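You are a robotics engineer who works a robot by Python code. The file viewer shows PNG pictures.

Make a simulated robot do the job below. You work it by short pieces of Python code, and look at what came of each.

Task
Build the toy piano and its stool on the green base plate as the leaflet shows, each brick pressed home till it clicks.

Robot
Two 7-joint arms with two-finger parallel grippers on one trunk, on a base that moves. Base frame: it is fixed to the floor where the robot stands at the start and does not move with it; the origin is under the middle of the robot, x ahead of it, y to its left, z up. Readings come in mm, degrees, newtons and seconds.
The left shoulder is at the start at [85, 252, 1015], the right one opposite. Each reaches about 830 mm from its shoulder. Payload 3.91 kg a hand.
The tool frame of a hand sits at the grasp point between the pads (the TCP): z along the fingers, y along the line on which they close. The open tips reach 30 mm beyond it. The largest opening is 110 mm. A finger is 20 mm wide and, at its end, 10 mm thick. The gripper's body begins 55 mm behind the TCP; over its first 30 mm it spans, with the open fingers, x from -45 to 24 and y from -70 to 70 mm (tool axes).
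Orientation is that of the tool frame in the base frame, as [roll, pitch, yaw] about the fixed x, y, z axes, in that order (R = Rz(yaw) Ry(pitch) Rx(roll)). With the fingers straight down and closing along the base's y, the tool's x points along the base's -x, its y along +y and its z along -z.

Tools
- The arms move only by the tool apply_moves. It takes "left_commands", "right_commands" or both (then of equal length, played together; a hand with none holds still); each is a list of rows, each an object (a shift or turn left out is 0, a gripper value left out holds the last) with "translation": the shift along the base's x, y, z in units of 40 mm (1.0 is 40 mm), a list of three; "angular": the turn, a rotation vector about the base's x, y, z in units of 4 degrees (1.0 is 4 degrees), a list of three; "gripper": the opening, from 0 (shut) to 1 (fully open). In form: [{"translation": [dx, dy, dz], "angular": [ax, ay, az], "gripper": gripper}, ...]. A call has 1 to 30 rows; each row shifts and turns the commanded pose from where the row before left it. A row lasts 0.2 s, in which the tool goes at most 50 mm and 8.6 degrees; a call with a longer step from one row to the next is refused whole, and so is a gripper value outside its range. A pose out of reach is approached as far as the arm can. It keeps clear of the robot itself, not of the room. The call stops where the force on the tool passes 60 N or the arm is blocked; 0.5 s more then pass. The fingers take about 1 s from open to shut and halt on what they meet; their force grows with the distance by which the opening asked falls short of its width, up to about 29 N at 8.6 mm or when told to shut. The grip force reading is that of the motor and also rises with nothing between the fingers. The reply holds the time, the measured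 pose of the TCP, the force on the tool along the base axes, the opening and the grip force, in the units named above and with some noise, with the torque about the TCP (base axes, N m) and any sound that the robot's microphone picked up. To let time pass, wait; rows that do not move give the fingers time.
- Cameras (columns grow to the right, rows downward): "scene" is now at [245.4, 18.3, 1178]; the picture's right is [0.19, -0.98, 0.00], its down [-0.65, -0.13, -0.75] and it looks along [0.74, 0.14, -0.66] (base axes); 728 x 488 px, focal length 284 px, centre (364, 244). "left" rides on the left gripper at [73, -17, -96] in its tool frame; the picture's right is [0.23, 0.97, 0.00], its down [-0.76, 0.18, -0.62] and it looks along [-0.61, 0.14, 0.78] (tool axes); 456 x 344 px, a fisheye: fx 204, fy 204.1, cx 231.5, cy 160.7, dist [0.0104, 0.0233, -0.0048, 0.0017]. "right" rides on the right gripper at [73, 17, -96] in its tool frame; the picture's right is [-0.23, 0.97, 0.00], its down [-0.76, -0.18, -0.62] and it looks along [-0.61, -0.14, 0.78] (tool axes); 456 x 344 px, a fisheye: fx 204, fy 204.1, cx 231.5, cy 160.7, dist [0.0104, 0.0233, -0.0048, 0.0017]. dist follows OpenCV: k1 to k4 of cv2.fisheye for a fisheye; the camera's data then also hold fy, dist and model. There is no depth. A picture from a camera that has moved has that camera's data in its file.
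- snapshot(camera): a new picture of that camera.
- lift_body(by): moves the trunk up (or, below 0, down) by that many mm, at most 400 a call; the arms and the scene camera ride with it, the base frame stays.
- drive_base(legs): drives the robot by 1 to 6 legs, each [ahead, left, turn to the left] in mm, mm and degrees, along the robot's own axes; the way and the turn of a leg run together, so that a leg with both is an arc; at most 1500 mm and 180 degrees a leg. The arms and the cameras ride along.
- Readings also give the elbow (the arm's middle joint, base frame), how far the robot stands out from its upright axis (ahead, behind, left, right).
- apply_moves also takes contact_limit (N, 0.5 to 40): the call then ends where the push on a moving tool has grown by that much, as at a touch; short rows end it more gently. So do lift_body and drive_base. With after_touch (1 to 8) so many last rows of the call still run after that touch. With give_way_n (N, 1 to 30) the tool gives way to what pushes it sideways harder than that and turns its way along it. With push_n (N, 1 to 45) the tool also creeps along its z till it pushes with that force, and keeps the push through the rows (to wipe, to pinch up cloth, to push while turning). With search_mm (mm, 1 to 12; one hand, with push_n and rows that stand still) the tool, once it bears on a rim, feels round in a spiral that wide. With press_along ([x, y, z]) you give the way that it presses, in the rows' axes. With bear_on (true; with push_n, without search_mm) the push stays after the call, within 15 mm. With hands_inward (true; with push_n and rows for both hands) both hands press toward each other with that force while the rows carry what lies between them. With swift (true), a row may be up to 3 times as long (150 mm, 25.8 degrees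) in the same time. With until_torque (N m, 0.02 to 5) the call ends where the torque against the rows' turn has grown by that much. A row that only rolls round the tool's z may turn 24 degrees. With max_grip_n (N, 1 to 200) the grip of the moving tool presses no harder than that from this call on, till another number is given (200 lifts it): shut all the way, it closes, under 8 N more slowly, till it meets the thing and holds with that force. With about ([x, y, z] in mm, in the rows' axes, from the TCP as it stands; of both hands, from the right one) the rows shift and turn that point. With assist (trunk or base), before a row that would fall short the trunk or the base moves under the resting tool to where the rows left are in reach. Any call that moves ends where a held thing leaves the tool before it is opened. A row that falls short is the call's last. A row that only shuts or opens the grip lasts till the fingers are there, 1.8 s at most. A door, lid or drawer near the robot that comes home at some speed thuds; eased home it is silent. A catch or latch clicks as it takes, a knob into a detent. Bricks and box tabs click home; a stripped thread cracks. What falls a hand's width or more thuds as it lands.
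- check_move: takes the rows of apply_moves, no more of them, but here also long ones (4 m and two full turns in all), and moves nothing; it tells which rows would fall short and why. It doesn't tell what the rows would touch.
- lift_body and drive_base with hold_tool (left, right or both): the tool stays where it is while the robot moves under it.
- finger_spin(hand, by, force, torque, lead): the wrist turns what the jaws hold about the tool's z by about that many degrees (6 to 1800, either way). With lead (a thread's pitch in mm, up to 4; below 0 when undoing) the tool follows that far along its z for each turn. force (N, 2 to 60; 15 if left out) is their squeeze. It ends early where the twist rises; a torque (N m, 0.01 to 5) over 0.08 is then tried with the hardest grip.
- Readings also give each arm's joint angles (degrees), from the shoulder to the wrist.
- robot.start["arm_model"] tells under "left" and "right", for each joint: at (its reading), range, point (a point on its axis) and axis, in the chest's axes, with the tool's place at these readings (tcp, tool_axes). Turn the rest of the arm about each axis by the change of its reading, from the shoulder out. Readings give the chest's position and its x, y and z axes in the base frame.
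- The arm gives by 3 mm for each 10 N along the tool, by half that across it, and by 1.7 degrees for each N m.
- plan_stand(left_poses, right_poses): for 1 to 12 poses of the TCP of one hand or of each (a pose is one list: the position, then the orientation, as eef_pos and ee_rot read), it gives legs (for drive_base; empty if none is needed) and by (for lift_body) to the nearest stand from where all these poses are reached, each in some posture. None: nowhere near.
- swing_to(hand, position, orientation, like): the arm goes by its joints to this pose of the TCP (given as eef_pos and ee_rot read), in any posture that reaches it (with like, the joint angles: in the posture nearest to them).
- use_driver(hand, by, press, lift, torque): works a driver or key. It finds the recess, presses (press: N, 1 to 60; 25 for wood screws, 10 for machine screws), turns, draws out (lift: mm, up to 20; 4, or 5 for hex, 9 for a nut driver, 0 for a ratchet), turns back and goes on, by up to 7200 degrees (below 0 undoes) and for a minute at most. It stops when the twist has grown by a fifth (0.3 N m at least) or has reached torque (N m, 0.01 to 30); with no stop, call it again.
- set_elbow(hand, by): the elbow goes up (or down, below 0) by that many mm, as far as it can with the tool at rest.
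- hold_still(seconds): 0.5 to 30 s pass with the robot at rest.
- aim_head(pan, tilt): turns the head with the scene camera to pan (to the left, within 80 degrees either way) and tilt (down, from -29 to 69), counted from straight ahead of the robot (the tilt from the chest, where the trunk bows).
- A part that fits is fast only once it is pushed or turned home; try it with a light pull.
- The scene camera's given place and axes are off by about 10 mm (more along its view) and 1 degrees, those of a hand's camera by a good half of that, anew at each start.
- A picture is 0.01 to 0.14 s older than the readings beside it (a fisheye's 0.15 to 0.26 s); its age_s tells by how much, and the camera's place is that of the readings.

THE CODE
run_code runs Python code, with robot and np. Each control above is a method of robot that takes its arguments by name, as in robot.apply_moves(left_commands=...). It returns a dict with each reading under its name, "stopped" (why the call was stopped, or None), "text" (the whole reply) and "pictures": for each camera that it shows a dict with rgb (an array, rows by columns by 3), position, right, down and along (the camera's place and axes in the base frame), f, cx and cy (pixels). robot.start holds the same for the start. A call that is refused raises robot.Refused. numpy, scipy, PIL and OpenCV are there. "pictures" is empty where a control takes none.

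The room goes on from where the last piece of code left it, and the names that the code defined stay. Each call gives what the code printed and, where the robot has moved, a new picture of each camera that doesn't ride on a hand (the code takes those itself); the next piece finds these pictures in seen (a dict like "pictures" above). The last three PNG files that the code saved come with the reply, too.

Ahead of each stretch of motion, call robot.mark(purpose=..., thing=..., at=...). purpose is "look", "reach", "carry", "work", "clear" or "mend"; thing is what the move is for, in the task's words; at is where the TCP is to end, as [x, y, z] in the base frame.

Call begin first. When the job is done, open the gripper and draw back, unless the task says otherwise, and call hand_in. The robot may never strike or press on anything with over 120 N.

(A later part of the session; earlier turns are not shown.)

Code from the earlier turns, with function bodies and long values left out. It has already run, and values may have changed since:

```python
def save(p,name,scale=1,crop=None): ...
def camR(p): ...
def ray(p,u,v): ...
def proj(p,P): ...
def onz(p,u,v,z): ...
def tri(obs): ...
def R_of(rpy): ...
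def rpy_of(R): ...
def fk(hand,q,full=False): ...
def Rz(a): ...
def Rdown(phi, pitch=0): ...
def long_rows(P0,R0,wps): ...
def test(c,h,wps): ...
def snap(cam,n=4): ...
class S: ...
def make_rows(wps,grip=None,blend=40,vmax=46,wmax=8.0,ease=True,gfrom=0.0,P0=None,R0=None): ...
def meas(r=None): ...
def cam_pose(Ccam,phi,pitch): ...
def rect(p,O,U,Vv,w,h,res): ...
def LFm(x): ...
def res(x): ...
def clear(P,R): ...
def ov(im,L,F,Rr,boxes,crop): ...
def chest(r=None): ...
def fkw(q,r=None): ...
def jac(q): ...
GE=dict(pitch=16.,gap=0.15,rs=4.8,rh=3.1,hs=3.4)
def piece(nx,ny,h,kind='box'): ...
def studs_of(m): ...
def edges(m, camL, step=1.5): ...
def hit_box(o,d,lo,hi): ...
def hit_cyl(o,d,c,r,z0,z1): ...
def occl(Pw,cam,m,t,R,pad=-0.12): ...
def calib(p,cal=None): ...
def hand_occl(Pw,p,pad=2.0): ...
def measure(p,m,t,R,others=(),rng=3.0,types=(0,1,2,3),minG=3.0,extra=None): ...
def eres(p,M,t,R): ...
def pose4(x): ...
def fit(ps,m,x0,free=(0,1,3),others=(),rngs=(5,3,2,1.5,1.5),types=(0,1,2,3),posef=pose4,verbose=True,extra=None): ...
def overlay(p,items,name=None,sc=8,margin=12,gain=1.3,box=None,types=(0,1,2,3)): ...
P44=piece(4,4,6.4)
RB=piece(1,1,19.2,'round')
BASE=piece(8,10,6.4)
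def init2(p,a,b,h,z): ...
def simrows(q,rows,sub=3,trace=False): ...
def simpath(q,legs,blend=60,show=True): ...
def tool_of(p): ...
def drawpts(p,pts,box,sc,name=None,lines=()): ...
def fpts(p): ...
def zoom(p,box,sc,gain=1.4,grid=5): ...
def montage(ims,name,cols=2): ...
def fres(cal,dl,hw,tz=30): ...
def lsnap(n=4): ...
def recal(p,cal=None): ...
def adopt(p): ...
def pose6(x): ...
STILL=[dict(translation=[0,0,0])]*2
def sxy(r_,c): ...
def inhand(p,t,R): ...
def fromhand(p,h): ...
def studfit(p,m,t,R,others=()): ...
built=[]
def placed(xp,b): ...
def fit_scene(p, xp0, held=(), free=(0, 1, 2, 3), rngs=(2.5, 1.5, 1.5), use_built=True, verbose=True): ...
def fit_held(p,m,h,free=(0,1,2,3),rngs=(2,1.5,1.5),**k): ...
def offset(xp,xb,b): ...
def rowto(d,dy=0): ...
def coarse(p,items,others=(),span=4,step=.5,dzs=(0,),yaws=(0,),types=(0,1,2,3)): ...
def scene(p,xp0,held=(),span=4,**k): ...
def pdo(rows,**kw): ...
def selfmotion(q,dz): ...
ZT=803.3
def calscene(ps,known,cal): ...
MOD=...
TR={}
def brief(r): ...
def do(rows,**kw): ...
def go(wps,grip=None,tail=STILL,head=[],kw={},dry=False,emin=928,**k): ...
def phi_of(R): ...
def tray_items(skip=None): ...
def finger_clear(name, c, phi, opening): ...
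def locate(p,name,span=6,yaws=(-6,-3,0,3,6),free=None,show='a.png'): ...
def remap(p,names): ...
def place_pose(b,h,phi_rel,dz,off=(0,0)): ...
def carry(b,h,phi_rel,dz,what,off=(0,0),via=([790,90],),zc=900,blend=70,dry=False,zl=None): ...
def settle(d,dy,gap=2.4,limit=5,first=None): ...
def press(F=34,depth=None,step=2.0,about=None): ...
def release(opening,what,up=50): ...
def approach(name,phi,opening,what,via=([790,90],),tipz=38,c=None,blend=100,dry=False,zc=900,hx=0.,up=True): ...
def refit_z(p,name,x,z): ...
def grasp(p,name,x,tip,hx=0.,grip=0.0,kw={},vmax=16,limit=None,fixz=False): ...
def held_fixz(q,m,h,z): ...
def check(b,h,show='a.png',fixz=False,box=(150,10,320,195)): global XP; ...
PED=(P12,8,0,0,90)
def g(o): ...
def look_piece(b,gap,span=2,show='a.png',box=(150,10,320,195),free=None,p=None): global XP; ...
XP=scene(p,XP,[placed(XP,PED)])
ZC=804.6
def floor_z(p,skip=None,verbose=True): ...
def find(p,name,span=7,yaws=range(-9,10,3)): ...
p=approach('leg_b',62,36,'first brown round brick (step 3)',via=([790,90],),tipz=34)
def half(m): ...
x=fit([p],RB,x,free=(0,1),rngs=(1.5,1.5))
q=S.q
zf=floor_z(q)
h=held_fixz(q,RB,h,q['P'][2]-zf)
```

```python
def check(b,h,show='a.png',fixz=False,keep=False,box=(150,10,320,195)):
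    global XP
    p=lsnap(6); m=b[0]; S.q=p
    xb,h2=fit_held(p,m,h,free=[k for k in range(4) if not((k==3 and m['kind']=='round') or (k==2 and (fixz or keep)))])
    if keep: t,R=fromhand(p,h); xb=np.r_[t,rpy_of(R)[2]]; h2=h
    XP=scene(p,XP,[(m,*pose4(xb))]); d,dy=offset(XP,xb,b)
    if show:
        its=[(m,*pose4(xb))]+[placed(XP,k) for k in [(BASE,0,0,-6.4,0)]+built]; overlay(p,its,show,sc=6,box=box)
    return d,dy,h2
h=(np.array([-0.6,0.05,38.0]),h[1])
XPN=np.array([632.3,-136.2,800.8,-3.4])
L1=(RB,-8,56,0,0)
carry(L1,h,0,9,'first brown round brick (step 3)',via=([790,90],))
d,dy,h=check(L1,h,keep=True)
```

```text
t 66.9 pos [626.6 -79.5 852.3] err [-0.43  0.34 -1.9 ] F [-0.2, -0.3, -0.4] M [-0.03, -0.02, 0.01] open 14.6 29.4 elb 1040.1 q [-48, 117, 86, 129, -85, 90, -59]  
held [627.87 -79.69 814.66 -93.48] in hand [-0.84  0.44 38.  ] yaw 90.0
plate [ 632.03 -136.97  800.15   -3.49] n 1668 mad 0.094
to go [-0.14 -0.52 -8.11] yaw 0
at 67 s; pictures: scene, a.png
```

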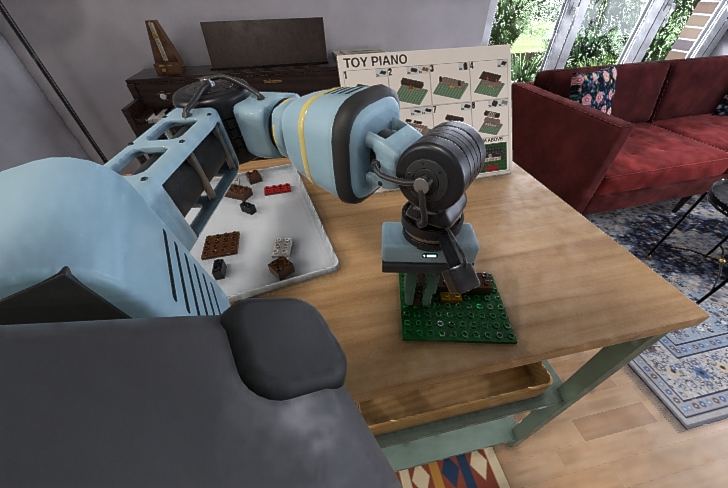

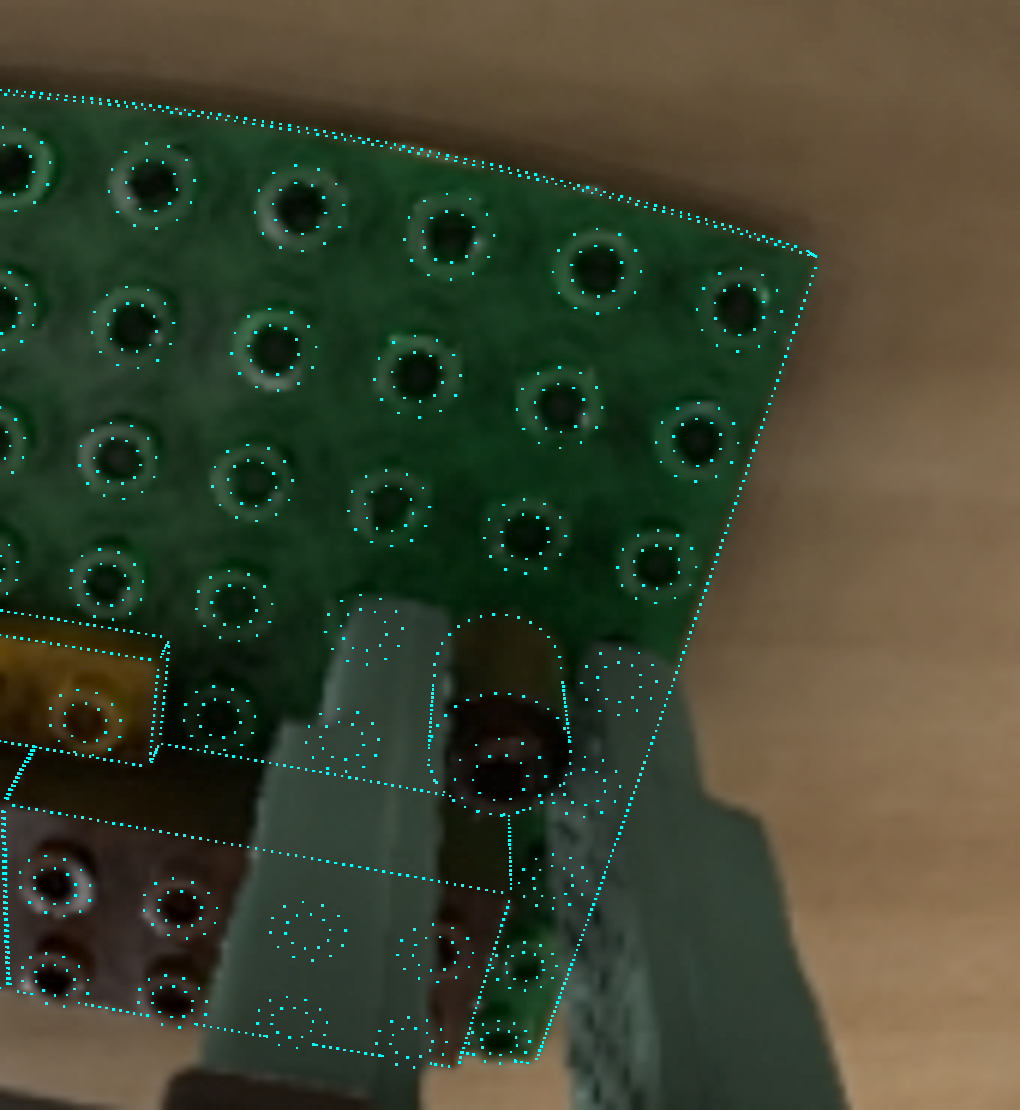

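```python
def put(d,dy,F,what,gap0=4.8):
    robot.mark(purpose='work',thing='press home: '+what,at=[float(v) for v in S.P+d])
    lat=np.array([d[0],d[1],0.]); n=max(1,int(np.ceil(np.linalg.norm(lat)/2.5))); z1=max(0,min(-d[2]-gap0-1.5,1.0*n))
    rows=[rowto((lat-[0,0,z1])/n,dy/n)]*n; k=int(np.ceil((-d[2]-z1+.6*F+2)/1.9))
    return do(rows+[rowto([0,0,-1.9])]*k+STILL,contact_limit=F)
r=put(d,dy,14,'first brown round brick (step 3)')
d,dy,h2=check(L1,h,keep=True,show=None)
```

```text
t 68.8 pos [626.3 -81.3 848.3] err [-0.59 -0.94  0.  ] F [0.7, 0.5, 1.8] M [0.0, 0.01, 0.05] open 14.6 29.2 elb 1047.4 q [-44, 117, 82, 129, -85, 88, -59]  STOP stopped in row 7 (left hand): the force on the tool changed by as much as was asked; the c
held [627.81 -82.76 808.93 -93.47] in hand [-0.86  0.49 38.  ] yaw 90.0
plate [ 631.64 -138.13  798.49   -3.52] n 1662 mad 0.088
to go [-0.44  1.45 -4.04] yaw 0
at 69 s; pictures: scene
```

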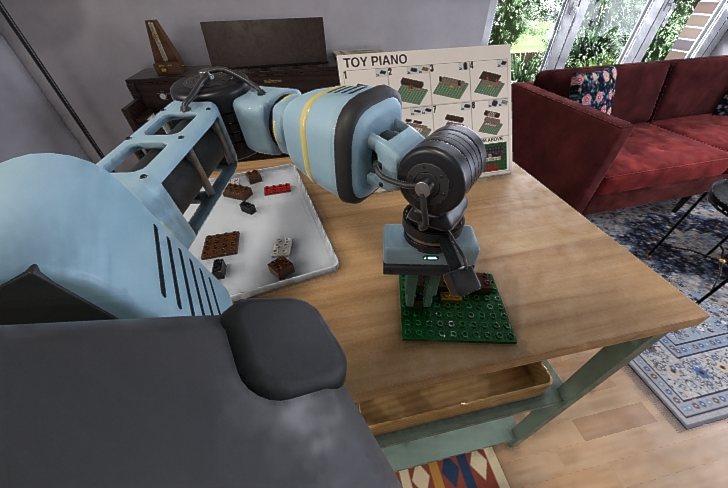

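```python
robot.mark(purpose='mend',thing='first brown round brick (step 3)',at=[float(v) for v in S.P+d])
def nudge(d,dy=0,up=1.2,gap=2.2,limit=5):
    down=up-d[2]-gap; k=max(2,int(np.ceil(down/1.3)))
    return do([rowto([d[0]*.3,d[1]*.3,up],dy*.3),rowto([d[0]*.7,d[1]*.7,0],dy*.7)]+[rowto([0,0,-down/k])]*k+STILL,contact_limit=limit)
nudge(d)
d,dy,h2=check(L1,h,keep=True,show=None)
```

```text
t 70.5 pos [625.2 -80.3 847.2] err [-1.25 -1.38  0.74] F [1.3, -1.2, 1.8] M [0.02, -0.02, 0.03] open 14.6 28.8 elb 1046.8 q [-44, 117, 81, 130, -85, 88, -58]  
held [627.19 -79.25 808.34 -93.45] in hand [-1.16  0.77 38.  ] yaw 90.0
plate [ 631.09 -136.4   799.24   -3.48] n 1655 mad 0.091
to go [-0.07 -0.08 -2.7 ] yaw 0
at 70 s; pictures: scene
```

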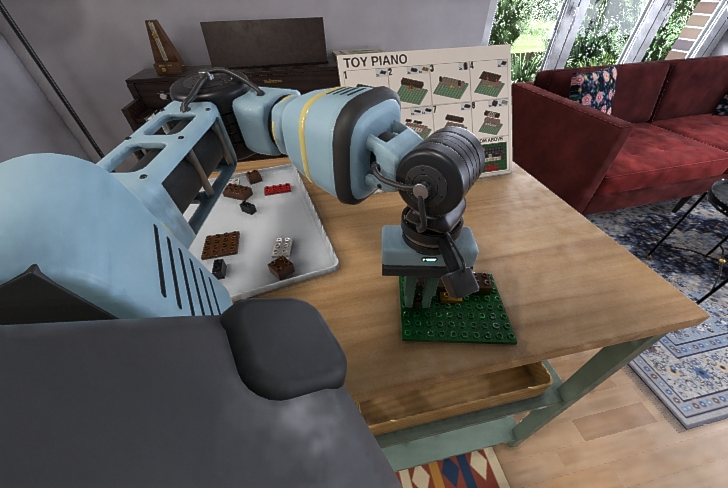

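```python
def home(b,h,F,what,**k):
    robot.mark(purpose='work',thing='press home: '+what,at=[float(v) for v in S.P-[0,0,2.5]])
    r=press(F,depth=5+.65*F); d,dy,h2=check(b,h,show=None,**k); return r
r=home(L1,h,14,'first brown round brick (step 3)',keep=True)
```

```text
t 72.2 pos [625.8 -80.6 843.5] err [-0.65 -1.68  0.  ] F [0.0, 0.2, 2.7] M [-0.07, -0.03, 0.01] open 14.6 28.8 elb 1046.8 q [-44, 117, 81, 129, -86, 87, -59] HEARD click STOP stopped in row 6 (left hand): the force on the tool changed by as much as was asked; the c
held [625.76 -80.18 805.54 -93.55] in hand [-1.08  0.85 38.  ] yaw 90.0
plate [ 629.5  -137.43  799.6    -3.65] n 1655 mad 0.097
to go [-0.16 -0.08  0.46] yaw 0
at 72 s; pictures: scene
```

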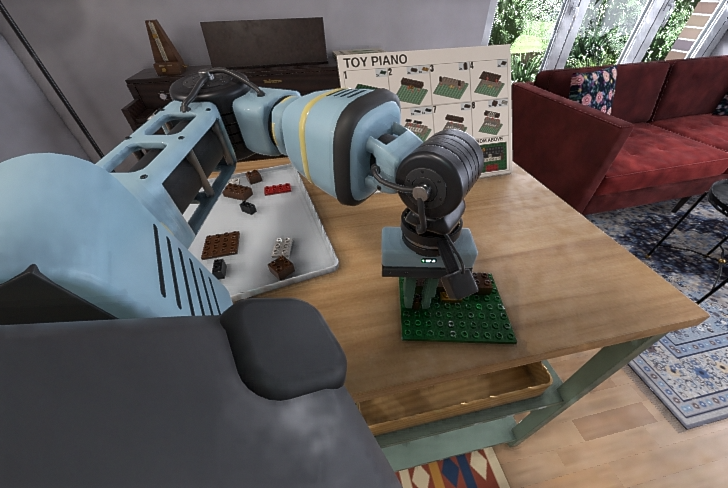

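```python
built.append(L1)
approach('leg_a',54,30,'second brown round brick (step 3)',via=([790,120],[880,400]),tipz=34,dry=True)
release(26,'first brown round brick (step 3)')
p=approach('leg_a',54,30,'second brown round brick (step 3)',via=([790,120],[880,400]),tipz=34)
x=find(p,'leg_a')
```

```text
clear [(14.5, 'pl44a'), (40.3, 'tile2')]
19 every row is in reach elbow min 964.0 [ -41.   62.  101.   54. -110.  105. -135.  639.  462.  991.    0.]
t 72.7 pos [625.6 -80.4 843.2] err [-0.85 -1.48 -0.3 ] F [-0.6, -0.7, 0.3] M [-0.04, 0.02, -0.03] open 26.4 0.2 elb 1046.8 q [-44, 117, 80, 130, -86, 87, -59]  
clear [(14.5, 'pl44a'), (40.3, 'tile2')]
t 77.0 pos [931.6 536.1 869.6] err [-0.27 -0.76  2.3 ] F [1.2, 0.5, 0.9] M [-0.02, -0.01, 0.03] open 30.3 0.0 elb 1011.4 q [-49, 60, 100, 54, -101, 100, -134]  
   pl44a [858.6  553.24 802.13  83.3 ] 580 0.18
floor 802.42 from cmd 804.08
fit [934.57 535.68 802.42   0.  ] n 85 mad 0.12
at 77 s; pictures: scene, a.png, b.png
```

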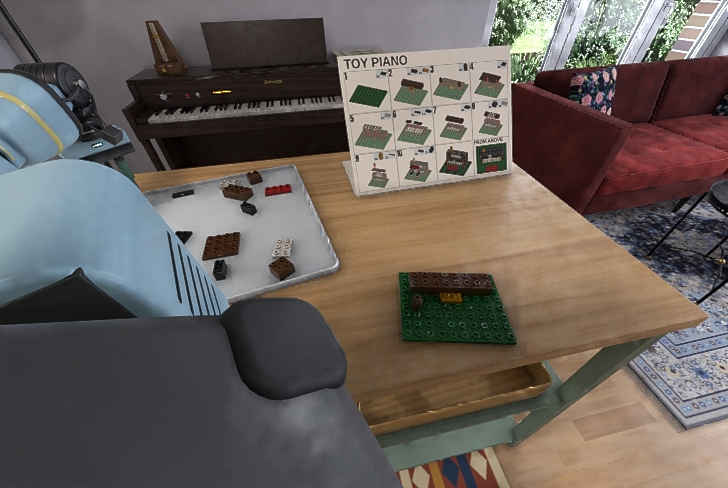

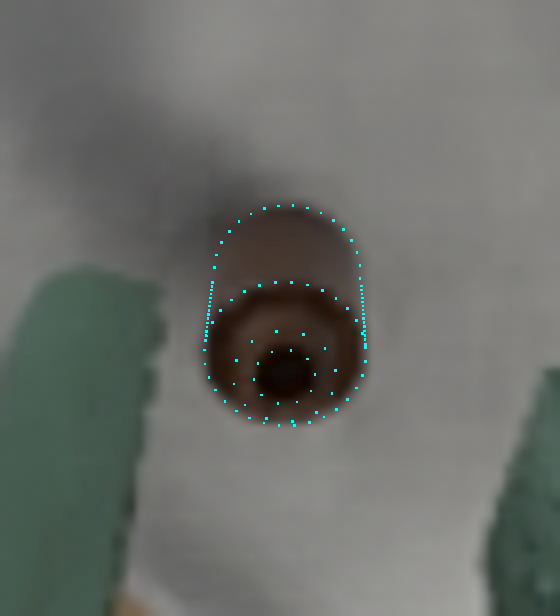

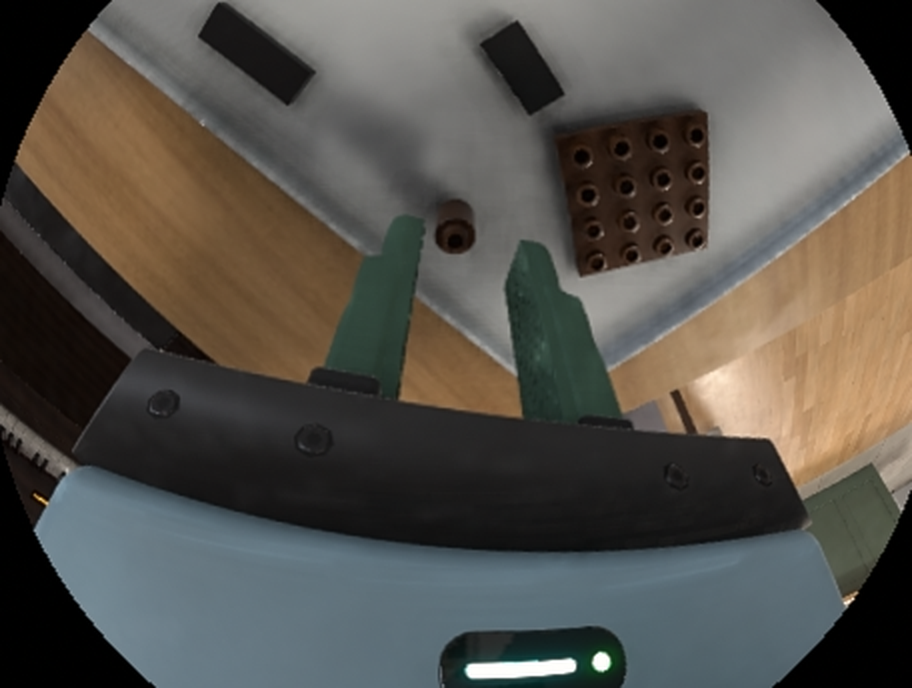

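```python
rim=np.array([onz(p,u/2-.5,v/2-.5,815)[:2] for u,v in[(105,40),(205,123),(345,238),(500,360)]]); dv=np.linalg.svd(rim-rim.mean(0))[2][0]; nF=np.array([dv[1],-dv[0]]); nF*=np.sign(nF[0]); eF=nF@rim.mean(0); print(nF,eF,rim@nF-eF,'leg to rim',eF-nF@x[:2])
def rim_clear(c,phi,opening):
    w=opening/2+1.3; pts=np.array([[x_,s*(w+10)] for s in(-1,1) for x_ in(-10,10)])@Rz(phi)[:2,:2].T+c[:2]; return round(float(eF-2-(pts@nF).max()),1)
print('rim clearance',rim_clear(x,54,30))
for n in ('tile2','tile3'):
    m=MOD[n]; x0=TR[n].copy(); x0[2]=802.4; x0+=coarse(p,[(m,*pose4(x0))],span=7,yaws=range(-21,22,3)); x0=fit([p],m,x0,free=(0,1,3),rngs=(2,1.5,1.5)); TR[n]=np.r_[x0[:2],ZT,x0[3]]
assert rim_clear(x,54,30)>1
h=grasp(p,'leg_a',x,tip=8.5,fixz=True,limit=6,vmax=10)
q=S.q; zf=floor_z(q); print('tips above floor',q['P'][2]-30-zf)
h=held_fixz(q,RB,h,q['P'][2]-zf); h=(np.array([h[0][0],0.05,h[0][2]]),h[1])
overlay(q,[(RB,*fromhand(q,h))],'b.png',sc=10,margin=18)
L2=(RB,-8,-56,0,0)
carry(L2,h,0,9,'second brown round brick (step 3)',via=([880,400],[790,90]))
d,dy,h=check(L2,h,keep=True)
```

```text
[0.94 0.35] 1096.2882516515024 [-0.3   0.08  0.58 -0.36] leg to rim 33.42800914927284
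rim clearance 8.6
fit [888.55 489.35 802.4  102.34] n 105 mad 0.237
fit [972.75 439.7  802.4  111.82] n 100 mad 0.26
grasp d [  4.19  -0.29 -25.86] dyaw 0
t 78.7 pos [935.1 535.  842.3] err [-0.97 -1.57  0.86] F [-0.9, 0.0, -1.0] M [0.0, -0.03, -0.04] open 30.3 0.1 elb 999.4 q [-47, 61, 94, 53, -100, 97, -134]  
t 79.9 pos [935.1 535.1 842.2] err [-0.97 -1.47  0.76] F [0.0, 0.0, 0.6] M [0.02, 0.0, -0.02] open 14.1 29.3 elb 999.4 q [-47, 61, 94, 53, -100, 97, -134]  
held [934.22 537.56 801.85 -36.26] in hand [-0.73  0.21 38.5 ] yaw -90.0
   pl44a [857.38 555.17 802.64  83.29] 549 0.21
floor 802.82 from cmd 803.51
tips above floor 7.5314139602136265
held [934.1  536.93 802.82 -36.26] in hand [-0.15 -0.07 37.53] yaw 90.0
t 84.6 pos [ 619.2 -192.5  855.7] err [-1.64 -0.83  1.97] F [-0.2, -0.2, 0.0] M [0.02, -0.01, 0.0] open 14.1 29.1 elb 1043.2 q [-49, 135, 87, 108, -86, 90, -61]  
held [ 618.99 -191.99  815.65  -93.75] in hand [-0.3   0.28 37.53] yaw 90.0
plate [ 630.93 -136.08  797.52   -3.52] n 1432 mad 0.089
to go [  0.69   0.72 -11.73] yaw 0
at 85 s; pictures: scene, b.png, a.png
```

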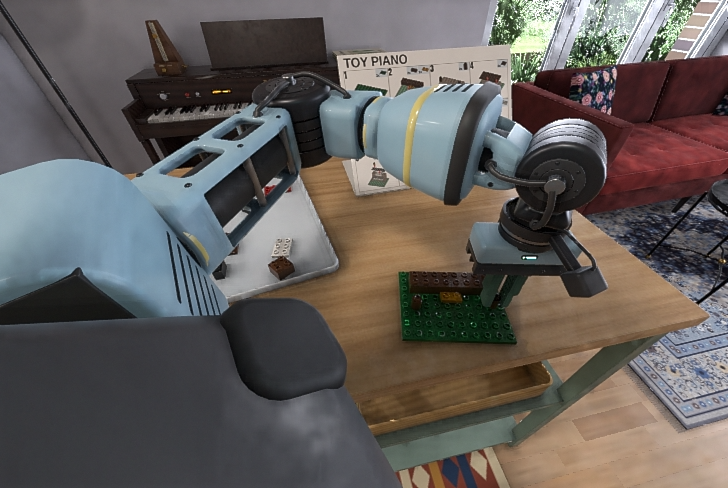

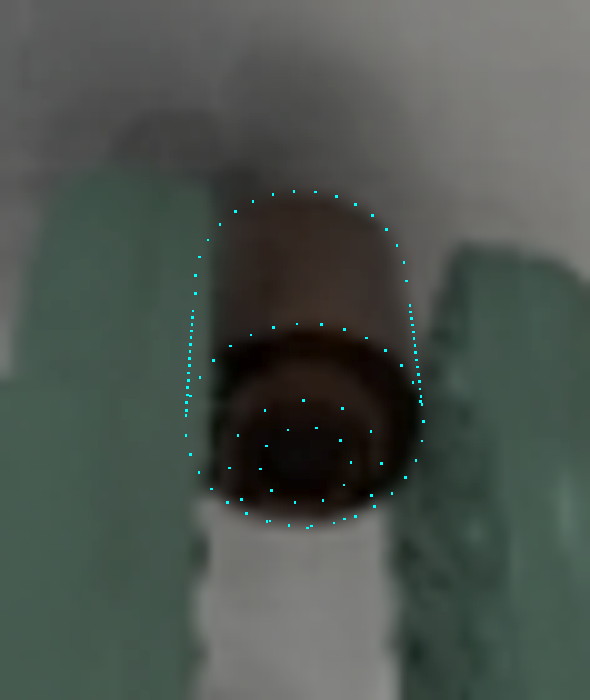

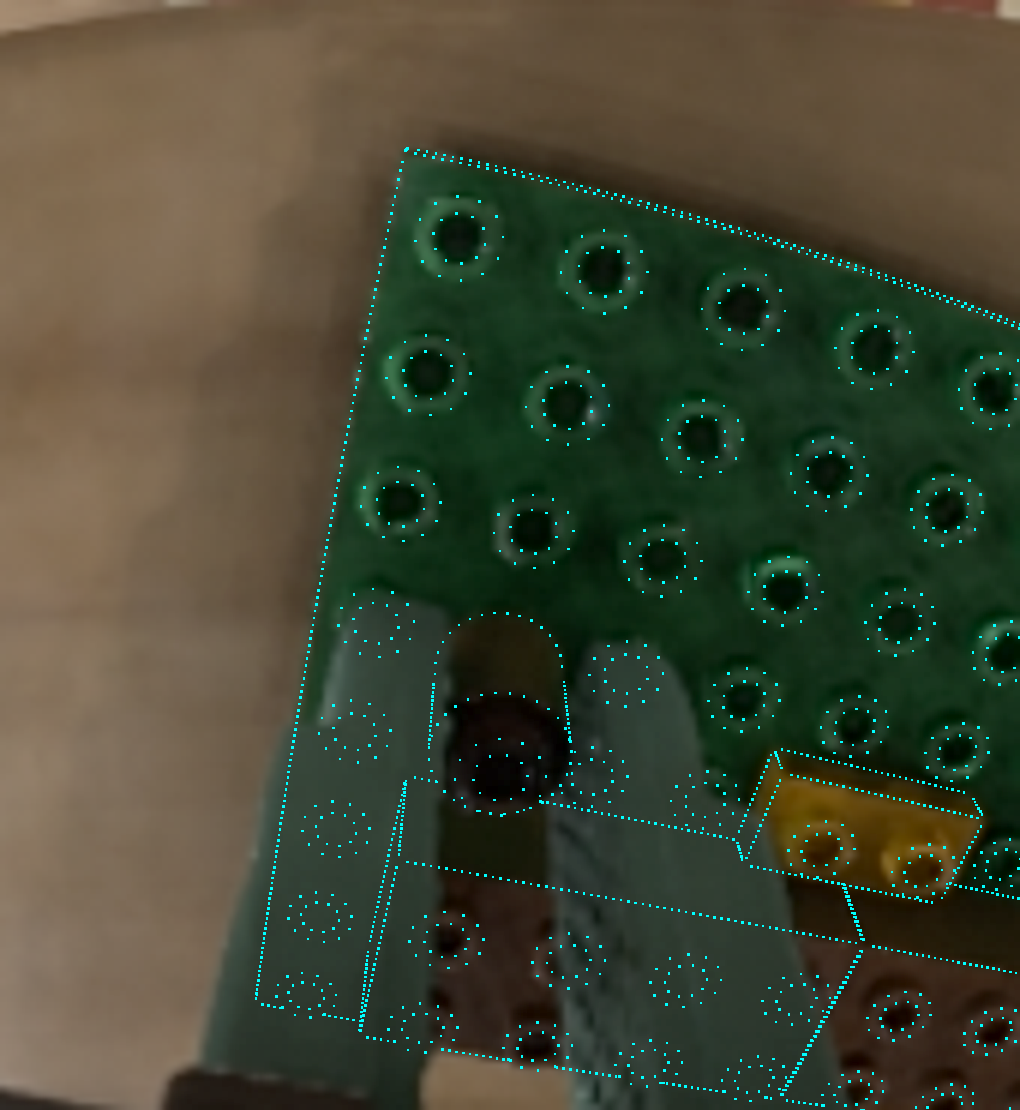

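```python
def seat(b,h,d,dy,F,what,tol=0.7,gap=2.6,first=None,press_it=True,**k):
    settle(d,dy,gap=gap,limit=5,first=first)
    d,dy,h=check(b,h,show=None,**k); L=max(half(b[0]))
    if np.hypot(d[0],d[1])+max(0,abs(dy)-.3)*L/57>tol and -d[2]>3.3:
        nudge(d,dy); d,dy,h=check(b,h,show=None,**k)
    ok=(np.hypot(d[0],d[1])<=tol or -d[2]<=3.3) and -d[2]<5.2
    if ok and press_it: r=home(b,h,F,what,**k)
    else: print('NOT PRESSED')
    return d,dy,h
d,dy,h=seat(L2,h,d,dy,14,'second brown round brick (step 3)',keep=True)
```

```text
t 86.6 pos [ 620.2 -191.6  847.8] err [-1.33 -0.65  3.2 ] F [-0.3, 0.0, 4.1] M [0.02, 0.01, 0.0] open 14.1 28.7 elb 1051.9 q [-47, 135, 83, 108, -85, 87, -62]  
held [ 621.19 -191.82  808.89  -93.73] in hand [-0.46  0.76 37.53] yaw 90.0
plate [ 632.05 -136.86  799.65   -3.22] n 1434 mad 0.098
to go [ 0.08  0.19 -2.84] yaw 0
t 88.3 pos [ 619.2 -192.3  844.8] err [-2.33 -1.35  0.2 ] F [0.4, -0.7, 3.0] M [-0.01, 0.0, -0.04] open 14.1 28.7 elb 1053.3 q [-47, 135, 82, 108, -85, 86, -62] HEARD click STOP stopped in row 6 (left hand): the force on the tool changed by as much as was asked; the c
held [ 620.25 -192.99  805.91  -93.71] in hand [-0.63  0.52 37.53] yaw 90.0
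plate [ 630.87 -137.69  799.15   -3.13] n 1418 mad 0.09
to go [ 0.09  0.26 -0.37] yaw 0
at 88 s; pictures: scene
```

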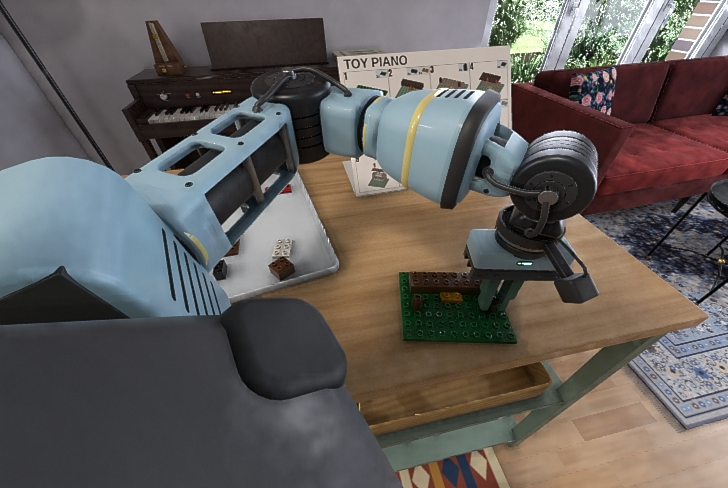

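```python
built.append(L2)
approach('pl44b',103,78,'first brown 4x4 plate (step 4)',via=([740,60],),tipz=27,dry=True)
release(26,'second brown round brick (step 3)')
p=approach('pl44b',103,78,'first brown 4x4 plate (step 4)',via=([740,60],),tipz=27)
x=find(p,'pl44b')
```

```text
clear [(10.9, 'blk_a'), (52.9, 'lid')]
17 every row is in reach elbow min 949.0 [-34.  49.  88. 126. -93. 110. -24. 583. 489. 949.   0.]
t 88.8 pos [ 620.7 -191.1  844.1] err [-0.83 -0.15 -0.5 ] F [-0.1, 0.1, 0.1] M [-0.02, 0.02, 0.01] open 26.5 0.1 elb 1051.0 q [-47, 135, 82, 109, -86, 86, -61]  
clear [(10.9, 'blk_a'), (52.9, 'lid')]
t 92.7 pos [779.8 275.3 859.1] err [-0.71 -1.54 -1.2 ] F [0.1, 0.0, 0.0] M [0.02, 0.02, -0.01] open 78.0 0.0 elb 992.0 q [-47, 49, 93, 125, -89, 101, -24]  
   lid [758.87 377.04 798.76 175.64] 241 0.19
   pl44b [778.08 275.25 802.25  13.07] 538 0.19
   br22a [ 705.7   141.26  800.76 -134.53] 97 0.13
floor 802.37 from cmd 802.98
fit [778.1  275.19 802.37  13.05] n 537 mad 0.093
at 93 s; pictures: scene, a.png, b.png
```

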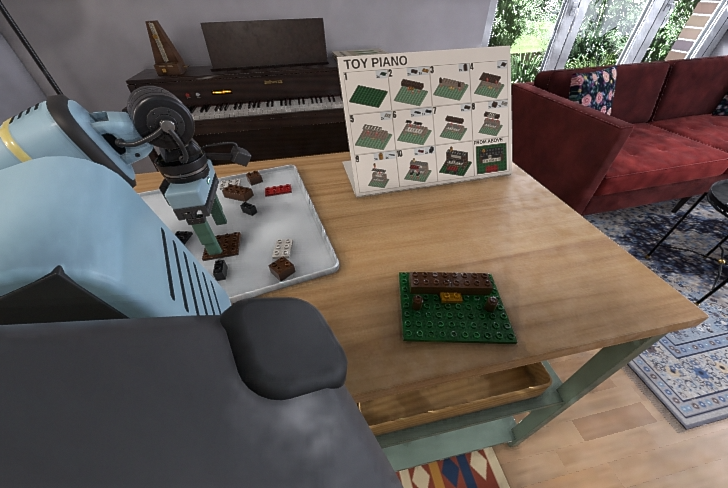

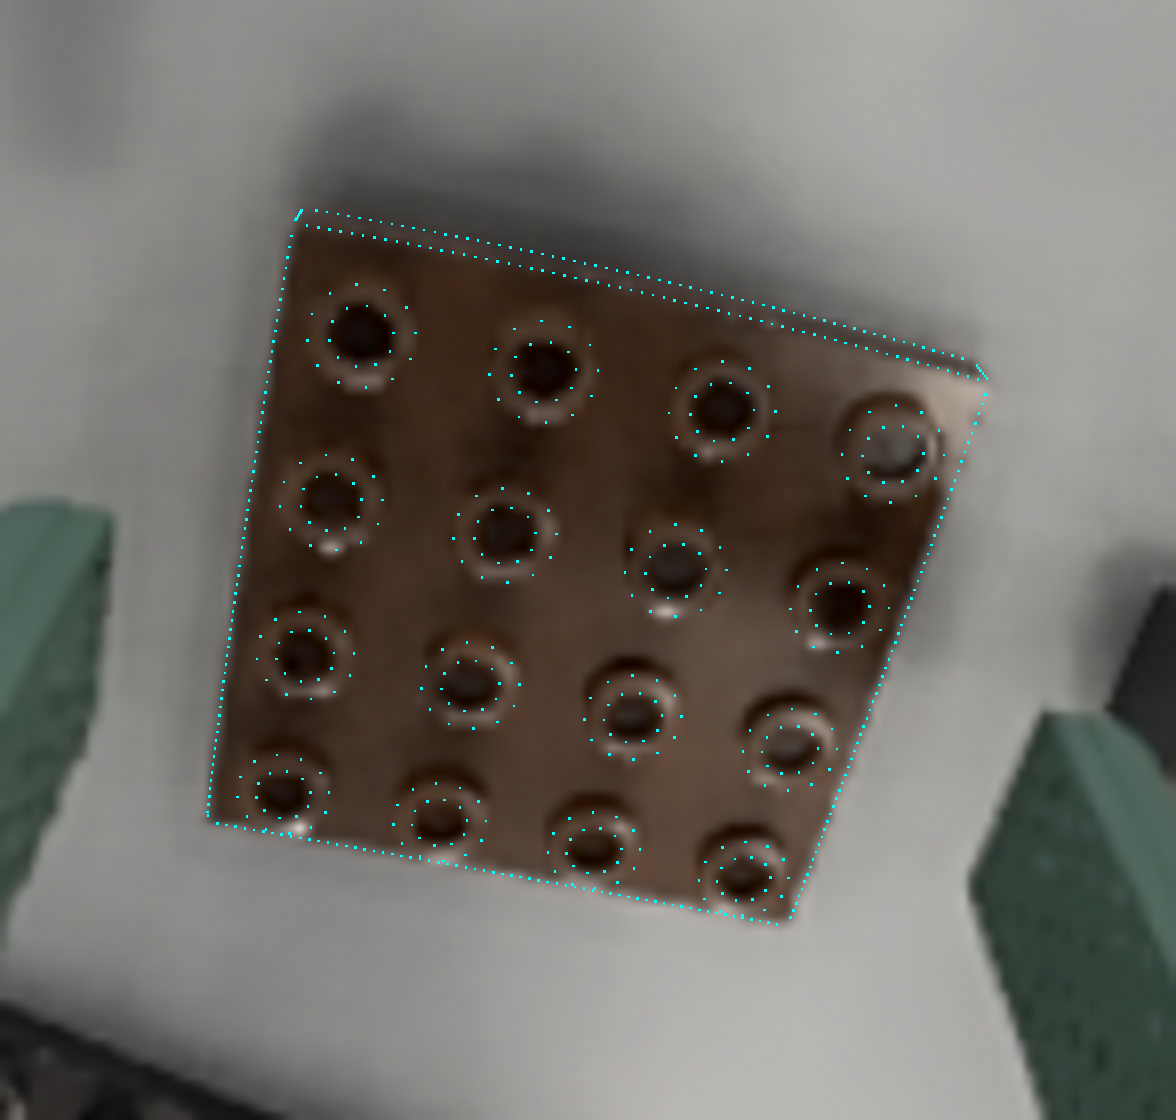

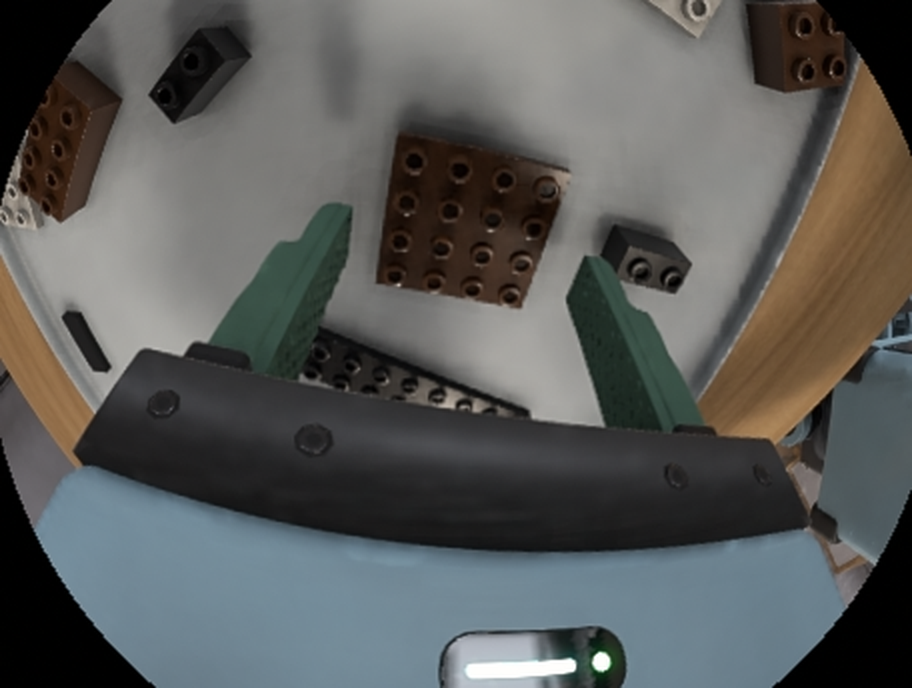

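```python
h=grasp(p,'pl44b',x,tip=2.0,limit=6,vmax=11)
K1=(P44,16,32,19.2,0)
XPN=np.array([632.6,-136.0,800.0,-3.3])
carry(K1,h,90,9,'first brown 4x4 plate (step 4)',via=([740,60],))
d,dy,h=check(K1,h,show='b.png',box=(150,0,350,195))
```

```text
grasp d [ -0.73   0.66 -24.3 ] dyaw 0.27
t 94.3 pos [779.4 276.3 834.4] err [-0.38 -1.2  -1.6 ] F [0.9, 0.2, -0.6] M [0.03, -0.04, 0.0] open 78.0 0.2 elb 986.5 q [-46, 48, 88, 126, -92, 97, -24]  
t 95.5 pos [779.4 276.4 834.4] err [-0.38 -1.1  -1.6 ] F [-0.1, -0.7, -0.7] M [0.0, -0.03, -0.01] open 62.8 29.2 elb 986.5 q [-46, 48, 88, 126, -92, 97, -24]  
held [778.45 275.46 801.6   13.25] in hand [ 0.18  0.1  31.33] yaw 89.97
t 98.6 pos [ 649.1 -106.8  863.8] err [-1.42 -2.   -2.13] F [0.4, -0.9, 0.9] M [0.0, 0.02, 0.0] open 62.8 29.3 elb 1044.1 q [-48, 120, 87, 122, -85, 91, 26]  
held [ 648.92 -108.07  831.61   -3.51] in hand [ 0.41  0.02 30.99] yaw -89.86
plate [ 632.   -138.59  797.62   -3.3 ] n 991 mad 0.08
to go [ 0.9   0.51 -8.39] yaw 0.21
at 99 s; pictures: scene, a.png, b.png
```

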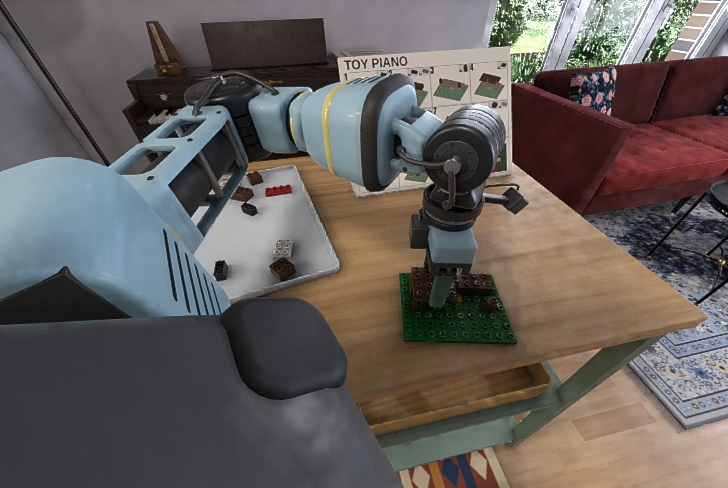

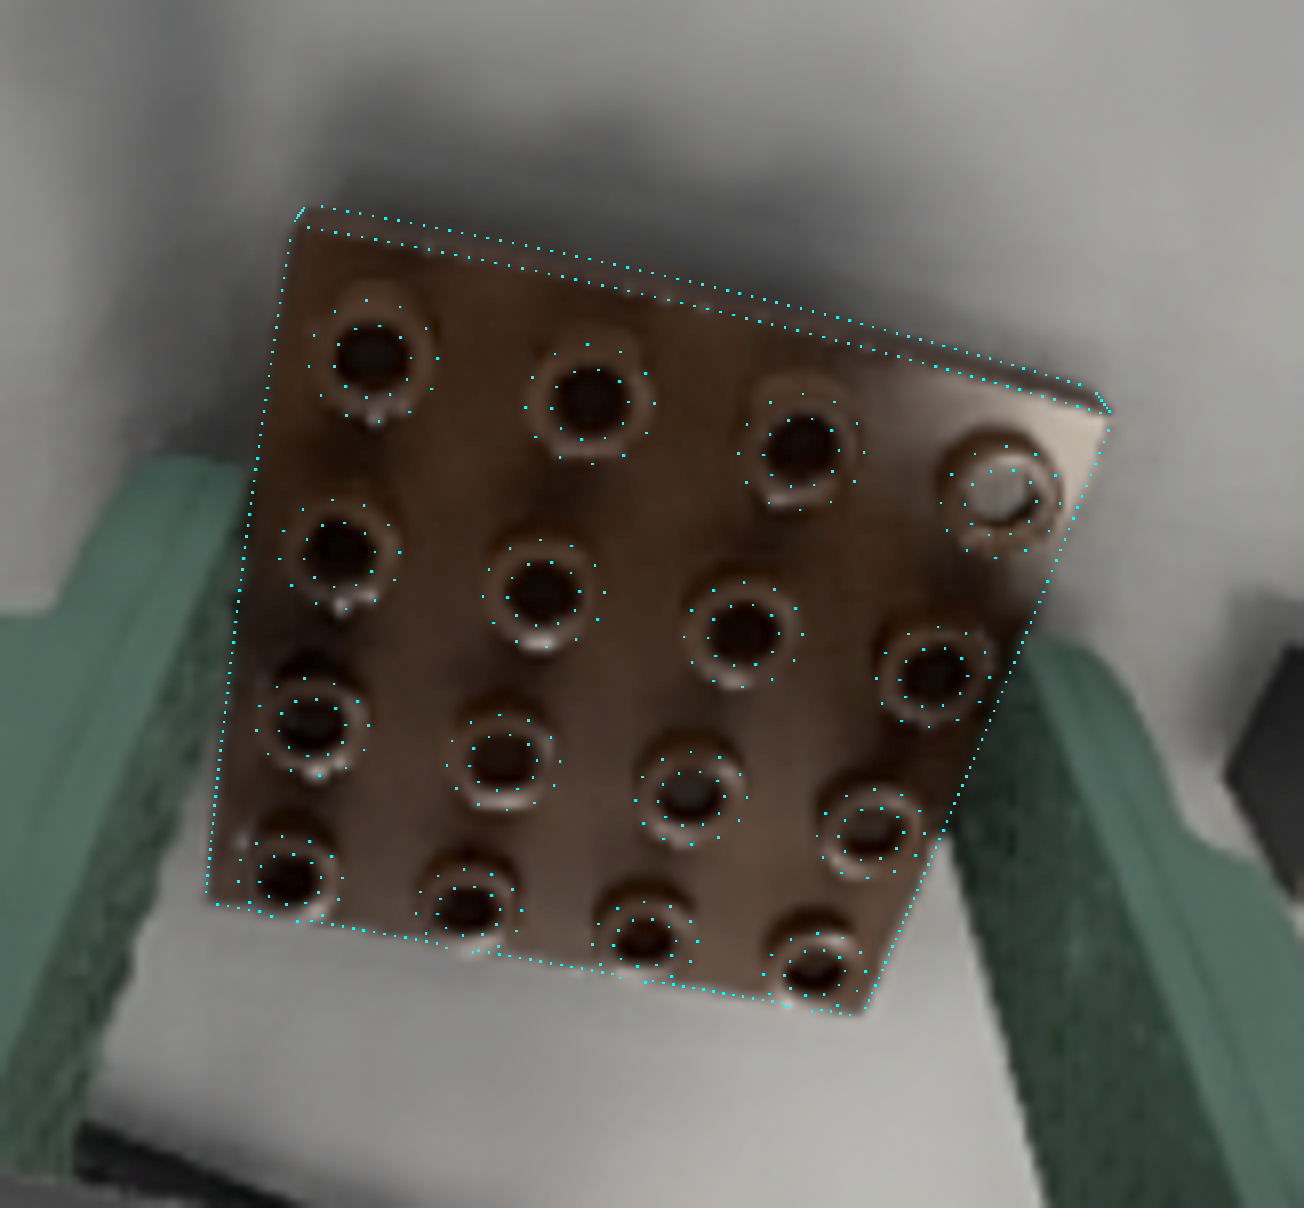

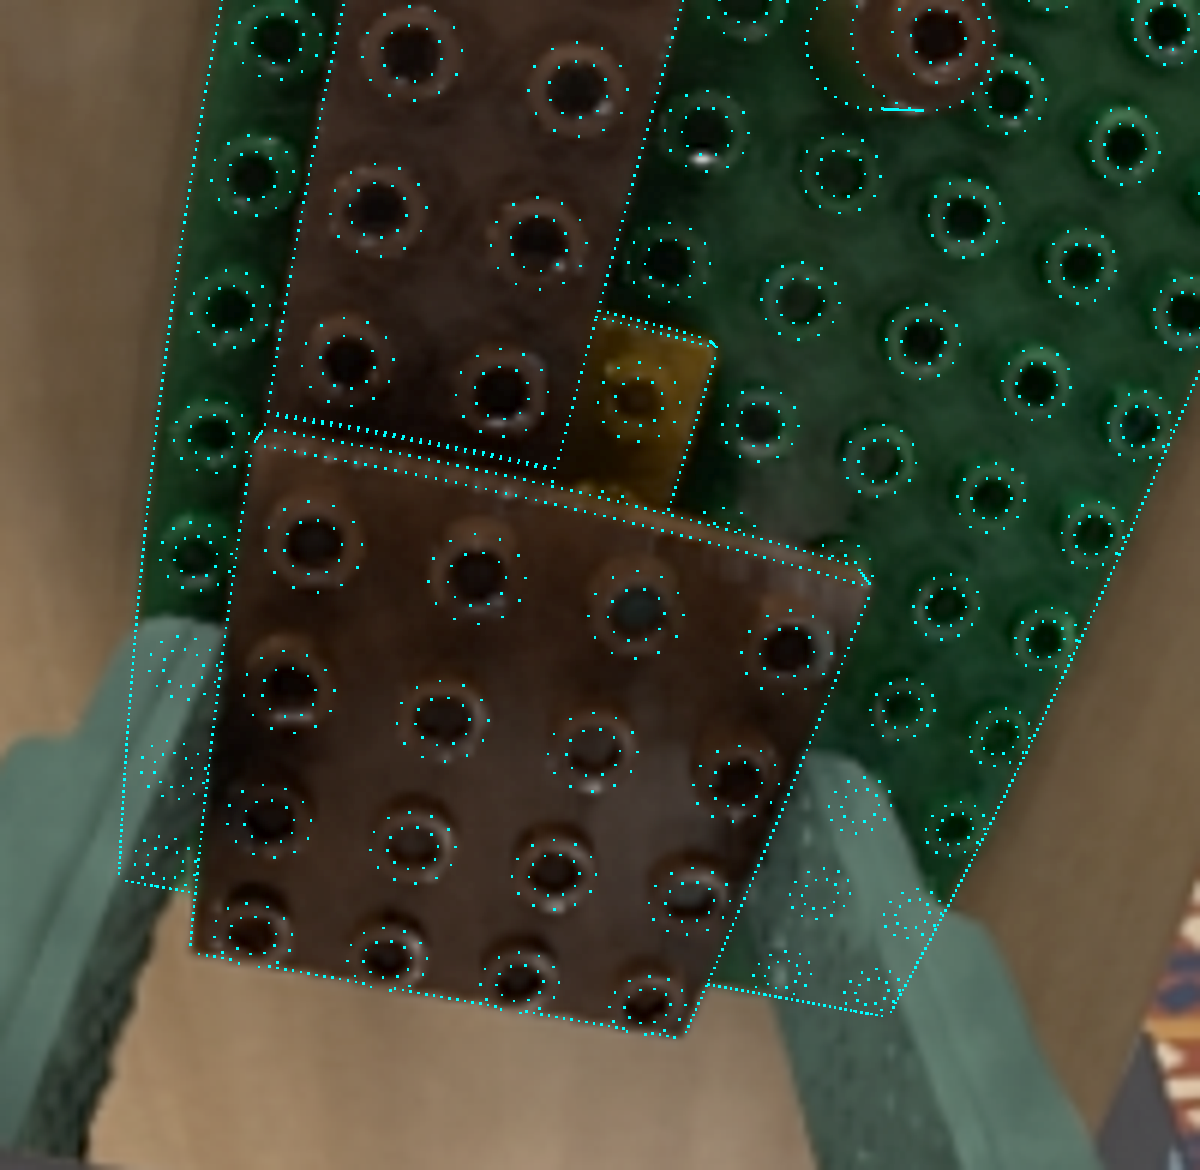

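```python
d,dy,h=seat(K1,h,d,dy,35,'first brown 4x4 plate (step 4)')
q=S.q; t,R=fromhand(q,h); fit([q],P44,list(t)+[rpy_of(R)[2],0,0],free=range(6),posef=pose6,rngs=(2,1.5,1.5)); fit_scene(q,list(XP)+[0,0],[(P44,t,R)],free=range(6))
```

```text
t 100.0 pos [ 650.5 -105.   861.1] err [-0.92 -0.71  0.96] F [-0.6, 0.3, 1.8] M [0.0, -0.04, 0.03] open 62.8 28.6 elb 1042.8 q [-48, 119, 86, 122, -85, 91, 27]  
held [ 649.34 -105.63  828.93   -2.96] in hand [ 0.31  0.02 31.14] yaw -89.85
plate [ 631.58 -137.07  800.1    -3.17] n 978 mad 0.072
to go [-0.01 -0.38 -3.24] yaw -0.21
t 102.9 pos [ 650.1 -105.3  855.7] err [-1.32 -1.01  0.  ] F [-0.9, -0.5, 3.7] M [-0.15, -0.17, -0.02] open 62.8 29.4 elb 1052.1 q [-44, 119, 81, 122, -85, 88, 27]  STOP stopped in row 12 (left hand): the force on the tool changed by as much as was asked; the 
held [ 649.69 -107.05  825.27   -3.3 ] in hand [ 0.43 -0.   28.79] yaw 89.95
plate [ 631.86 -138.03  799.15   -3.32] n 951 mad 0.073
to go [-0.    0.04 -0.52] yaw -0.02
fit [ 649.76 -106.92  825.1    -3.48    0.56   -1.03] n 470 mad 0.084
plate [ 631.86 -138.03  799.16   -3.31    0.01   -0.  ] n 961 mad 0.073
at 103 s; pictures: scene
```

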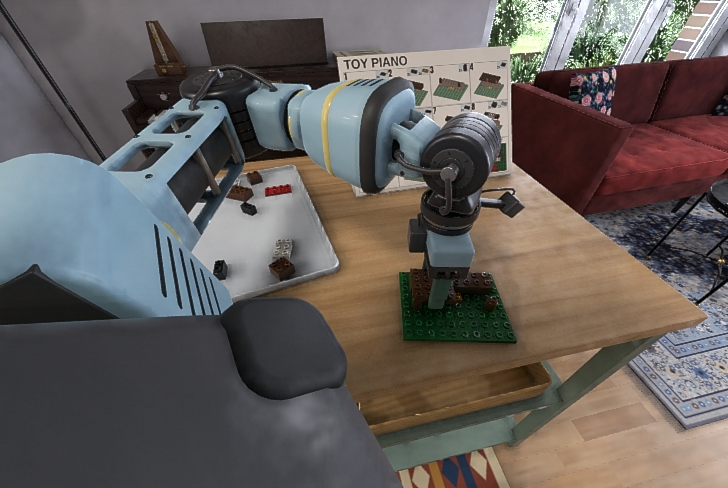

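```python
def plate_vec(v): return Rz(XP[3])@np.array(v,float)
def tool_in_plate(p): return (p['P']-XP[:3]-[0,0,36.4])@Rz(XP[3])
def over_top(XY,ztop,open1,open2,what,relieve=1.2):
    # let go, lift the tips to 3 mm over ztop, and bring them over XY (plate frame)
    c=tool_in_plate(S.q); dz=ztop+3.2-c[2]; lat=plate_vec([XY[0]-c[0],XY[1]-c[1],0]); print('tips at',c,'move',lat,dz)
    robot.mark(purpose='work',thing='press home: '+what,at=[float(v) for v in S.P+lat+[0,0,dz-5]])
    return do([rowto([0,0,relieve]),g(open1),rowto([0,0,dz*.45]),rowto([0,0,dz*.55]),rowto(lat*.4),{**rowto(lat*.6),**g(open2)},g(open2)]+STILL)
over_top((31,32),19.2+10.8+1,72,8,'first brown 4x4 plate (step 4)')
d=look_piece(K1,0.5,box=(150,0,350,195))
```

```text
tips at [15.73 32.51 18.51] move [15.21 -1.39  0.  ] 15.692685128045792
t 105.3 pos [ 666.4 -106.1  871.9] err [-0.24 -0.42 -0.69] F [-0.2, 0.1, 0.2] M [0.01, 0.0, 0.02] open 8.6 0.0 elb 1059.0 q [-42, 118, 82, 119, -83, 90, 23]  
plate [ 633.48 -135.86  799.61   -3.21] n 1261 mad 0.086
to go [-0.49  0.29 -1.2 ] yaw 0.42
gap if centred 0.37
tips over plate top 34.93 tool in plate [31.61 32.18]
at 105 s; pictures: scene, a.png
```

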